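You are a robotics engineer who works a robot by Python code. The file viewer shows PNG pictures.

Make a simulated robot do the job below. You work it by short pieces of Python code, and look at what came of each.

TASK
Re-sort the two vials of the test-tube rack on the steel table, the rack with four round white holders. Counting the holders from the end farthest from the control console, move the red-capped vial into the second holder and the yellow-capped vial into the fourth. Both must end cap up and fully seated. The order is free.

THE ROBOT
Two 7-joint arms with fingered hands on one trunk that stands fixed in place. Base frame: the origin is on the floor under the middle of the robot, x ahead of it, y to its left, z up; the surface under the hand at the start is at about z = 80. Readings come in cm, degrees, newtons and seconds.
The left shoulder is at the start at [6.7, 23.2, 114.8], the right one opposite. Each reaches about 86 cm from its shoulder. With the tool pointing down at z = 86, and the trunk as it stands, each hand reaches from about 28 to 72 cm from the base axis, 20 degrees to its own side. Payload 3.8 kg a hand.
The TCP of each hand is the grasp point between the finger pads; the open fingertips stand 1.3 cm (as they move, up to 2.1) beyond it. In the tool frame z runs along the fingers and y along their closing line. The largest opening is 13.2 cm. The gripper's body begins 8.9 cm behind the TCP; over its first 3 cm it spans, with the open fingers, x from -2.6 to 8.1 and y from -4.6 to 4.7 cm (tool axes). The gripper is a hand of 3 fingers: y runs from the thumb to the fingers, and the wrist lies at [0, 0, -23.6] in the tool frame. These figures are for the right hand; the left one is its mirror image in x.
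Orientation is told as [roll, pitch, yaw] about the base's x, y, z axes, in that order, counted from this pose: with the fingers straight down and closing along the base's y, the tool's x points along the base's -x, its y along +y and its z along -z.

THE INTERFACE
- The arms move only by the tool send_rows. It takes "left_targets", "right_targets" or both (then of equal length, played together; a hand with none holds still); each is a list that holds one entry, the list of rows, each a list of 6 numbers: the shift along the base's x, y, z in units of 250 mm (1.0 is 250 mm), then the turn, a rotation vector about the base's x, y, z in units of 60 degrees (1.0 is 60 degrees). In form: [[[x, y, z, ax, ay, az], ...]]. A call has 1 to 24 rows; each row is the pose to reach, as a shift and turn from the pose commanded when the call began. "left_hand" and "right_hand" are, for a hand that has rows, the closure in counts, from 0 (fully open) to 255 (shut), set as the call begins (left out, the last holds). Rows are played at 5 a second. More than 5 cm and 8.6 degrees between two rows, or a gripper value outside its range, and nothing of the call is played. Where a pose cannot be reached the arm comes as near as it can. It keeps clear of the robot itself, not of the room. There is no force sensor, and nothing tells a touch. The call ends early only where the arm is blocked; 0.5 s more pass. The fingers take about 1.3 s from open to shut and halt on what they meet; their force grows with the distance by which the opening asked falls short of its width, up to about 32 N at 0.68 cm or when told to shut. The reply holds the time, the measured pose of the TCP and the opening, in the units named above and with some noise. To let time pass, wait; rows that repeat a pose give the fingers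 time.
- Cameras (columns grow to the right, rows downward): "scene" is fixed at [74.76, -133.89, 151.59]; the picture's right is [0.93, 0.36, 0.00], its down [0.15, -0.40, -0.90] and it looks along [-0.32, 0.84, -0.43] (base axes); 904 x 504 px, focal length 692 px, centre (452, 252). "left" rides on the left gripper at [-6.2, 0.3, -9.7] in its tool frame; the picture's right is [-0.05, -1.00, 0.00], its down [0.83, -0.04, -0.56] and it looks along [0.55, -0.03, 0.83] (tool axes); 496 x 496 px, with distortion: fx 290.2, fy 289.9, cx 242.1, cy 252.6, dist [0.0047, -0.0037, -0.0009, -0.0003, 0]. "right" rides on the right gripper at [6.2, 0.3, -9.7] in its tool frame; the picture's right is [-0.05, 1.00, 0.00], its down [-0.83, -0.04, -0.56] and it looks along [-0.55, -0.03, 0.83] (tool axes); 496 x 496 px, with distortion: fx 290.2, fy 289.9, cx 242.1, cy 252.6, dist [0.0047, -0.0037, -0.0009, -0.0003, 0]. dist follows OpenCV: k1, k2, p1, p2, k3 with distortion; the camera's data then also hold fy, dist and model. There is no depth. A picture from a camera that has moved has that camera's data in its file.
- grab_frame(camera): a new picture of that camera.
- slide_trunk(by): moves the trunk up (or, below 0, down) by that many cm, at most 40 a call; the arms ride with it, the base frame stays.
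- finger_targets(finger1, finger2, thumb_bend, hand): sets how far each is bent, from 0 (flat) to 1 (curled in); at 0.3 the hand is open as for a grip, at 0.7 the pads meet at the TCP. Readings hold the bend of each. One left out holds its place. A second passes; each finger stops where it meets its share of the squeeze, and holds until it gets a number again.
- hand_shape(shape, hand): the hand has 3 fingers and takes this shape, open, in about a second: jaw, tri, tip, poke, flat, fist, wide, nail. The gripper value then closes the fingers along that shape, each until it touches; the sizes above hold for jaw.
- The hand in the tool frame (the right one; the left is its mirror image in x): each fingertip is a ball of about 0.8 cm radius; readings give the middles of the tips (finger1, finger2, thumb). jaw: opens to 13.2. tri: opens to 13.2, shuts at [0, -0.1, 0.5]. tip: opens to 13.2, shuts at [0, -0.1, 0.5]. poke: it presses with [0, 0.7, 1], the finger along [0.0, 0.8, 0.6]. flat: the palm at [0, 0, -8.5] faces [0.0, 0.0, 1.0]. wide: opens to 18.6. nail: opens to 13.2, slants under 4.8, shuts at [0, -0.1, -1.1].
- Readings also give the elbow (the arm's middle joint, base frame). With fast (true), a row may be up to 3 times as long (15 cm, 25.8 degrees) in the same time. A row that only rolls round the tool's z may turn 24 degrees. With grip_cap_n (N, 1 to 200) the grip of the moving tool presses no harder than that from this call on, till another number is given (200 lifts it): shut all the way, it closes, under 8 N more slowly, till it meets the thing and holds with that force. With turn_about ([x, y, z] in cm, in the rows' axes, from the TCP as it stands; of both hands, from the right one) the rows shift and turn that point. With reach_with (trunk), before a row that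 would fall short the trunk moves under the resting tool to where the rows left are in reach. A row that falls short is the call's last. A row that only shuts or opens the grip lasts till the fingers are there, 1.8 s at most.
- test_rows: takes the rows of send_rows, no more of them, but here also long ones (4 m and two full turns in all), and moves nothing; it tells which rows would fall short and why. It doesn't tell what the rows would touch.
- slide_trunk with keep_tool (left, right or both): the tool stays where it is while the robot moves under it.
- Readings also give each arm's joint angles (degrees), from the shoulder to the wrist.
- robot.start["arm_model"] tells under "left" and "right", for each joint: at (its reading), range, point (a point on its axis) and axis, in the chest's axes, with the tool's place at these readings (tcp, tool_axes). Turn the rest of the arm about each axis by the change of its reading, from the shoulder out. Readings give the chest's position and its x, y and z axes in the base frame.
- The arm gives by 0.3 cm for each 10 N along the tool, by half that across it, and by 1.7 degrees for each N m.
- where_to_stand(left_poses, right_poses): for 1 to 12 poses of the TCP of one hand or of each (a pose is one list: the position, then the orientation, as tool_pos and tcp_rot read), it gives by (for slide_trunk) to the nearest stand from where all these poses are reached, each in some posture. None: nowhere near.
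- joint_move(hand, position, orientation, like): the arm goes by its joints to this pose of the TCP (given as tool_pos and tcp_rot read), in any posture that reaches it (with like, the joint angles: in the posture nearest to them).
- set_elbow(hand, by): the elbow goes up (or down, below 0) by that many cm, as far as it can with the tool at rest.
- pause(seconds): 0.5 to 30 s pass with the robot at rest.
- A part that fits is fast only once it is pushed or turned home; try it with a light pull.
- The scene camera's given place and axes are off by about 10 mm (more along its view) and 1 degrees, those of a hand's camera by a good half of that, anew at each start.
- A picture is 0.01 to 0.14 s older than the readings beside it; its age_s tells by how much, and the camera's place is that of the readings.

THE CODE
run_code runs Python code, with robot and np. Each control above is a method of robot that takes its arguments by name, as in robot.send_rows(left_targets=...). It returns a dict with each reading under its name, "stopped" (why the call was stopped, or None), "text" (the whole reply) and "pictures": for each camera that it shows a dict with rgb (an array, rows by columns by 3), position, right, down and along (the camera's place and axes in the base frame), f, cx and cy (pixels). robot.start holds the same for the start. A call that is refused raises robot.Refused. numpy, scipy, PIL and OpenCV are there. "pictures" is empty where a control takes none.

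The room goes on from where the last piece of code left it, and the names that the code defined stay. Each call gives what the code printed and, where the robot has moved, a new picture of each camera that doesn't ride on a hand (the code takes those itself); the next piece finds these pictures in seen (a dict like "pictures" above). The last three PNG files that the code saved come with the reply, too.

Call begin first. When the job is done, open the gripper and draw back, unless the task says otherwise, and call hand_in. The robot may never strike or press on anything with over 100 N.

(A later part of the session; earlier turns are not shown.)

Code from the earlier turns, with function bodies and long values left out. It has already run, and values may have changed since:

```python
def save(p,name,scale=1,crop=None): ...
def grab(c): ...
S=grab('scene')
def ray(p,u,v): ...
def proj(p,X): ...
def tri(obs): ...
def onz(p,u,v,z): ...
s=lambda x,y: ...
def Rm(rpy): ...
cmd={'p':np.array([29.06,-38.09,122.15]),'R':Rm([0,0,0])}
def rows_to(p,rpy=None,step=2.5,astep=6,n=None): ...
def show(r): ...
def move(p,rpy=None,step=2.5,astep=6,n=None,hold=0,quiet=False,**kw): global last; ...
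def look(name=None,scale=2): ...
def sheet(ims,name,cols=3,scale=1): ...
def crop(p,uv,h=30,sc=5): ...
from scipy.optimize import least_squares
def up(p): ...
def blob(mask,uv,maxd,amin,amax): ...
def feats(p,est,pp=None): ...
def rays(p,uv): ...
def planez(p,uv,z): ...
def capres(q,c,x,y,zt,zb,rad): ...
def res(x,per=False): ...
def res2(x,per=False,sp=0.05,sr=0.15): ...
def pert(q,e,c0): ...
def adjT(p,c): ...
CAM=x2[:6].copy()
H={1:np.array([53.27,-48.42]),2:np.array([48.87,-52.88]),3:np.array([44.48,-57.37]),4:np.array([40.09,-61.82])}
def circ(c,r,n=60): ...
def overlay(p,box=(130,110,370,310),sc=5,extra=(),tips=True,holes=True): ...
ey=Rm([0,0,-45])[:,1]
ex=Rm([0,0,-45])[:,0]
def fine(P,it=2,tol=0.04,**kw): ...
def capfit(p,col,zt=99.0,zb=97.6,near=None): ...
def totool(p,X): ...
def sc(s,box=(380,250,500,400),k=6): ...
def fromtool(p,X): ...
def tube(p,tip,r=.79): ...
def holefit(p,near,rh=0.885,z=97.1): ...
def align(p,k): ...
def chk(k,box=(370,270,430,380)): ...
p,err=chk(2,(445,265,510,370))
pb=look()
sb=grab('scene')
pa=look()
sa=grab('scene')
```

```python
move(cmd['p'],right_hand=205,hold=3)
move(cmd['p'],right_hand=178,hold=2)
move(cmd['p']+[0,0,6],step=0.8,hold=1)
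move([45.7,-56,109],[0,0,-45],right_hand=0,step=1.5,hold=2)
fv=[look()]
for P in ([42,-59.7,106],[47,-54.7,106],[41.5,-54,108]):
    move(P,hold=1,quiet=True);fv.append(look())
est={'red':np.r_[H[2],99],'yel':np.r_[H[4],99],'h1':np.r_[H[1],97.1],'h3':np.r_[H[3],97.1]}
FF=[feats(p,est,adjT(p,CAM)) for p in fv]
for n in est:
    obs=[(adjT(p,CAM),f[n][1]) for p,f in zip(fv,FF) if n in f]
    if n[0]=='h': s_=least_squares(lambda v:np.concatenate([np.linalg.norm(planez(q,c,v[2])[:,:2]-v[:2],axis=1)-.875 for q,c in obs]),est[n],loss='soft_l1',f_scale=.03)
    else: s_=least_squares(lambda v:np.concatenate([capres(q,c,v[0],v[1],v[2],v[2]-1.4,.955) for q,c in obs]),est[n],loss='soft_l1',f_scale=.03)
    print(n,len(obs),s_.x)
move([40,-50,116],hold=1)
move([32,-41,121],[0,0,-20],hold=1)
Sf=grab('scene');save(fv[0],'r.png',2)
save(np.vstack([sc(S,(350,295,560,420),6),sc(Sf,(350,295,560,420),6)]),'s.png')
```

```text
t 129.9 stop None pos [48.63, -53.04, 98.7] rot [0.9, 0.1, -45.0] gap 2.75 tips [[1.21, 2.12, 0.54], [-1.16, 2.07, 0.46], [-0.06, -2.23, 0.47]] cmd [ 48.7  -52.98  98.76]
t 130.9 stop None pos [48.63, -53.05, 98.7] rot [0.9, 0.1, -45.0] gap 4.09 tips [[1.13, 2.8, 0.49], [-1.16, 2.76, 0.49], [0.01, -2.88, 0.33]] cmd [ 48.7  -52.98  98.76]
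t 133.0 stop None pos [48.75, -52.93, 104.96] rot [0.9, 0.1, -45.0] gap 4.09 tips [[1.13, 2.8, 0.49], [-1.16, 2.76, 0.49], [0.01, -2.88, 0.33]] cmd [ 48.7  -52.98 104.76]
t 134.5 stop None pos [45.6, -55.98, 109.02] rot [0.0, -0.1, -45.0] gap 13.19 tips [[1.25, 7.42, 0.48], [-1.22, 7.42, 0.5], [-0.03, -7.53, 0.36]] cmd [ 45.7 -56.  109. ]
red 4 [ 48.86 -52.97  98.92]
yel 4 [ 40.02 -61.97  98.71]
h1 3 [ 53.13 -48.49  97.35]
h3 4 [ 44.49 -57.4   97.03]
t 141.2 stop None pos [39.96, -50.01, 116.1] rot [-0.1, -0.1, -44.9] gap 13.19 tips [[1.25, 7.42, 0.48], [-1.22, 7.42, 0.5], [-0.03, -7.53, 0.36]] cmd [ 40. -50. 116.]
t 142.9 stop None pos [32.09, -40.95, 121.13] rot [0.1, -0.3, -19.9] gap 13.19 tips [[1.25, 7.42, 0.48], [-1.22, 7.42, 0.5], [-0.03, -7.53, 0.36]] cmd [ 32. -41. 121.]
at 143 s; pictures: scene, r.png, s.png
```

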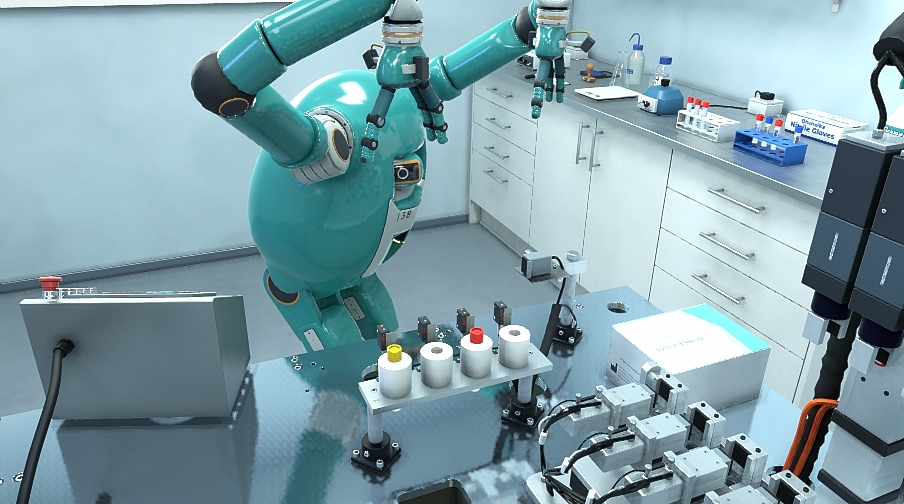

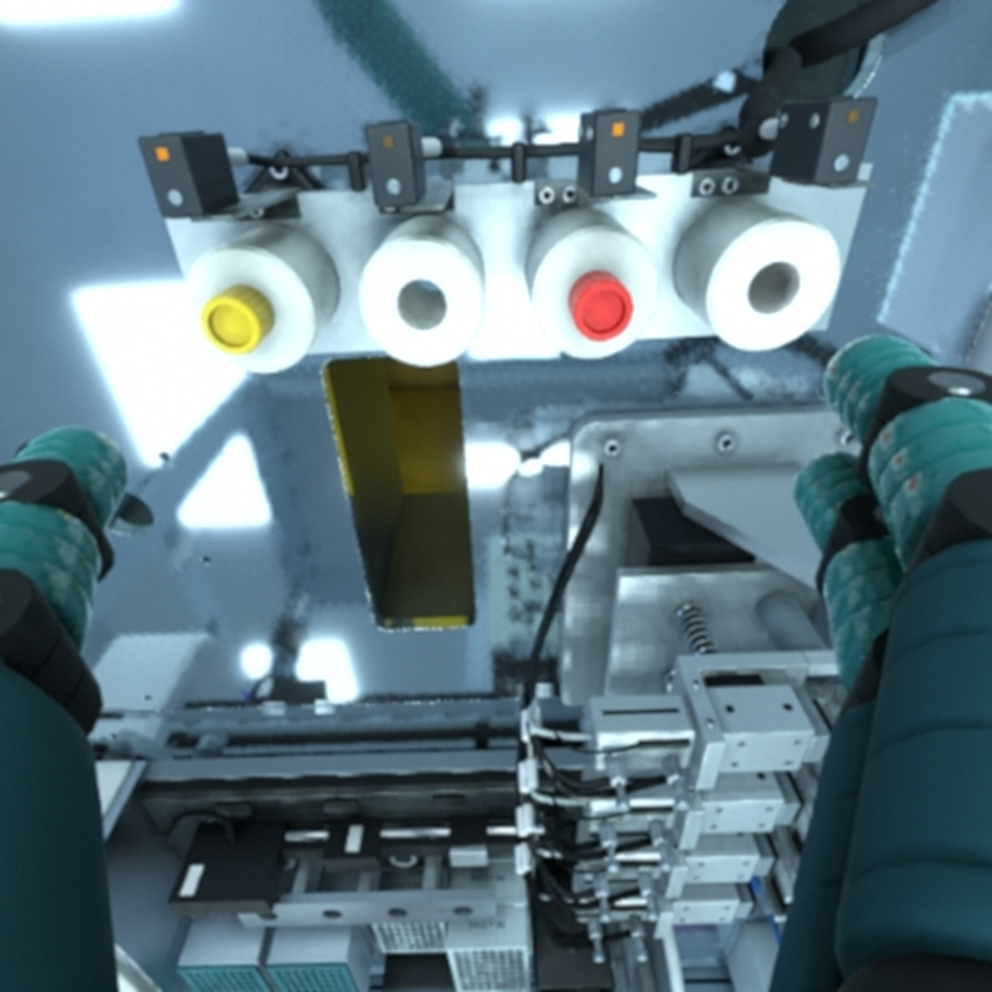

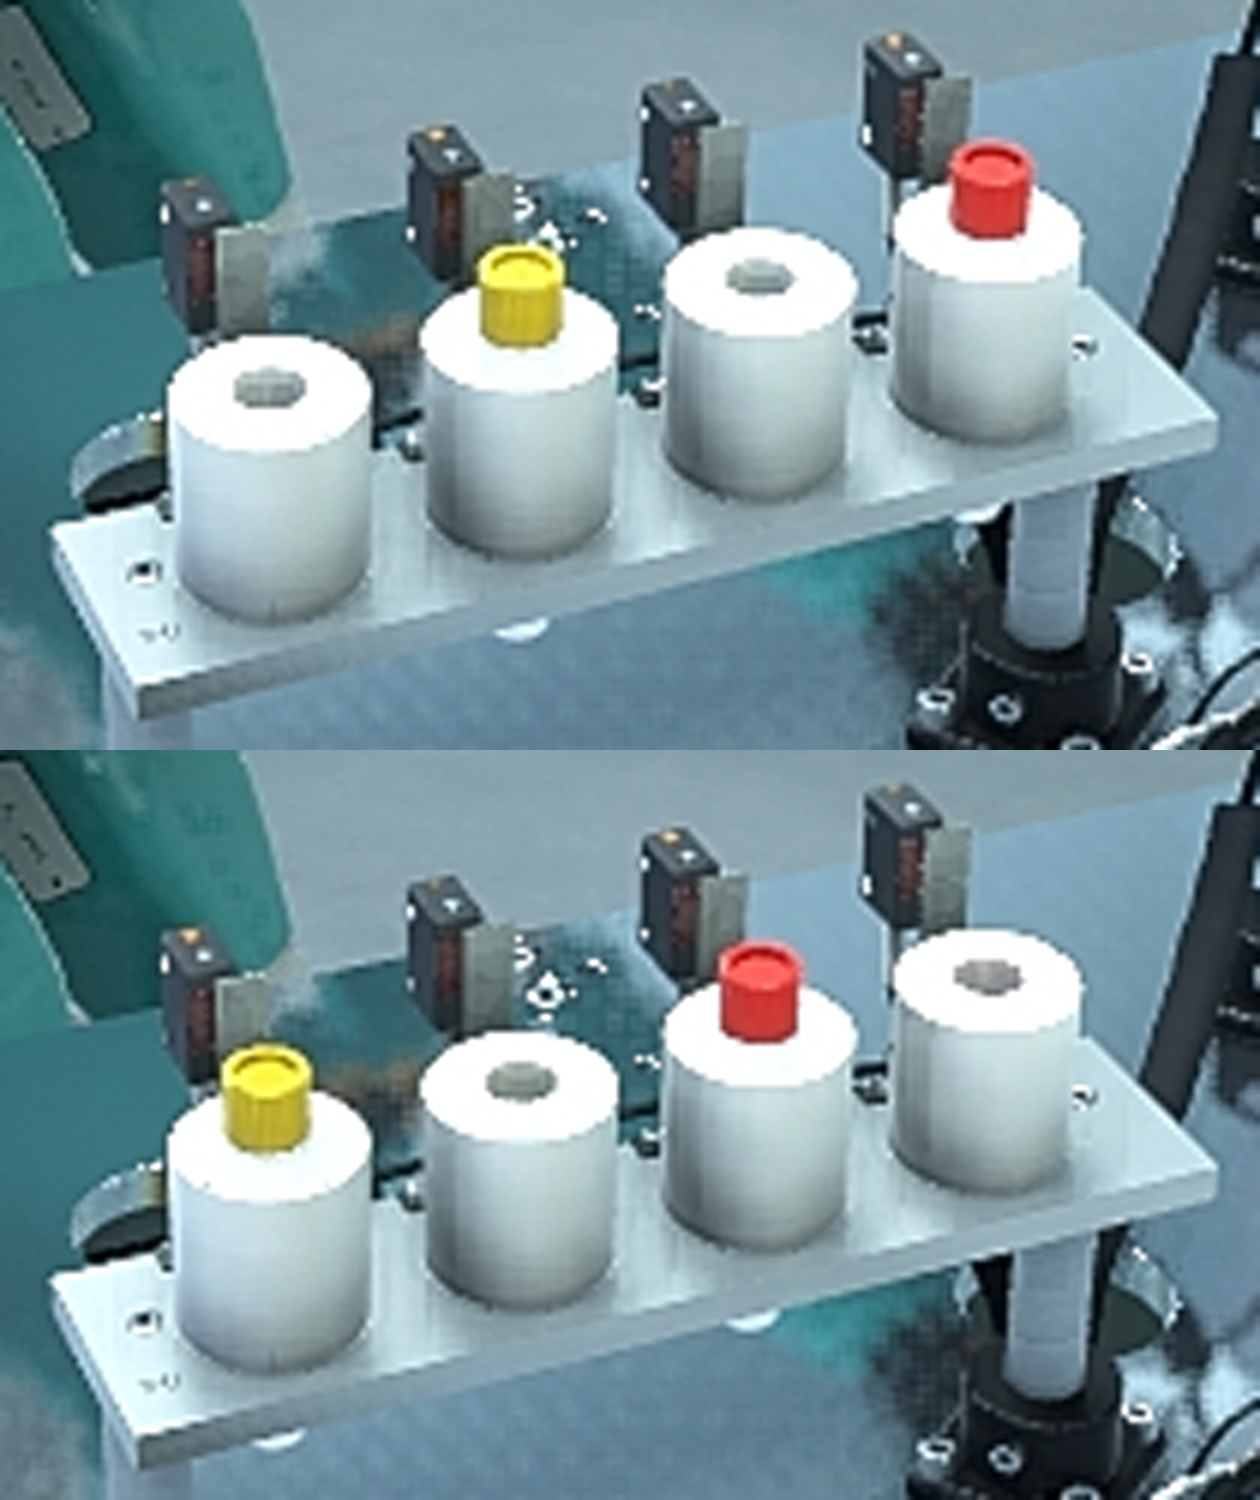

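Request:
hand_in()

```text
Handed in.
```

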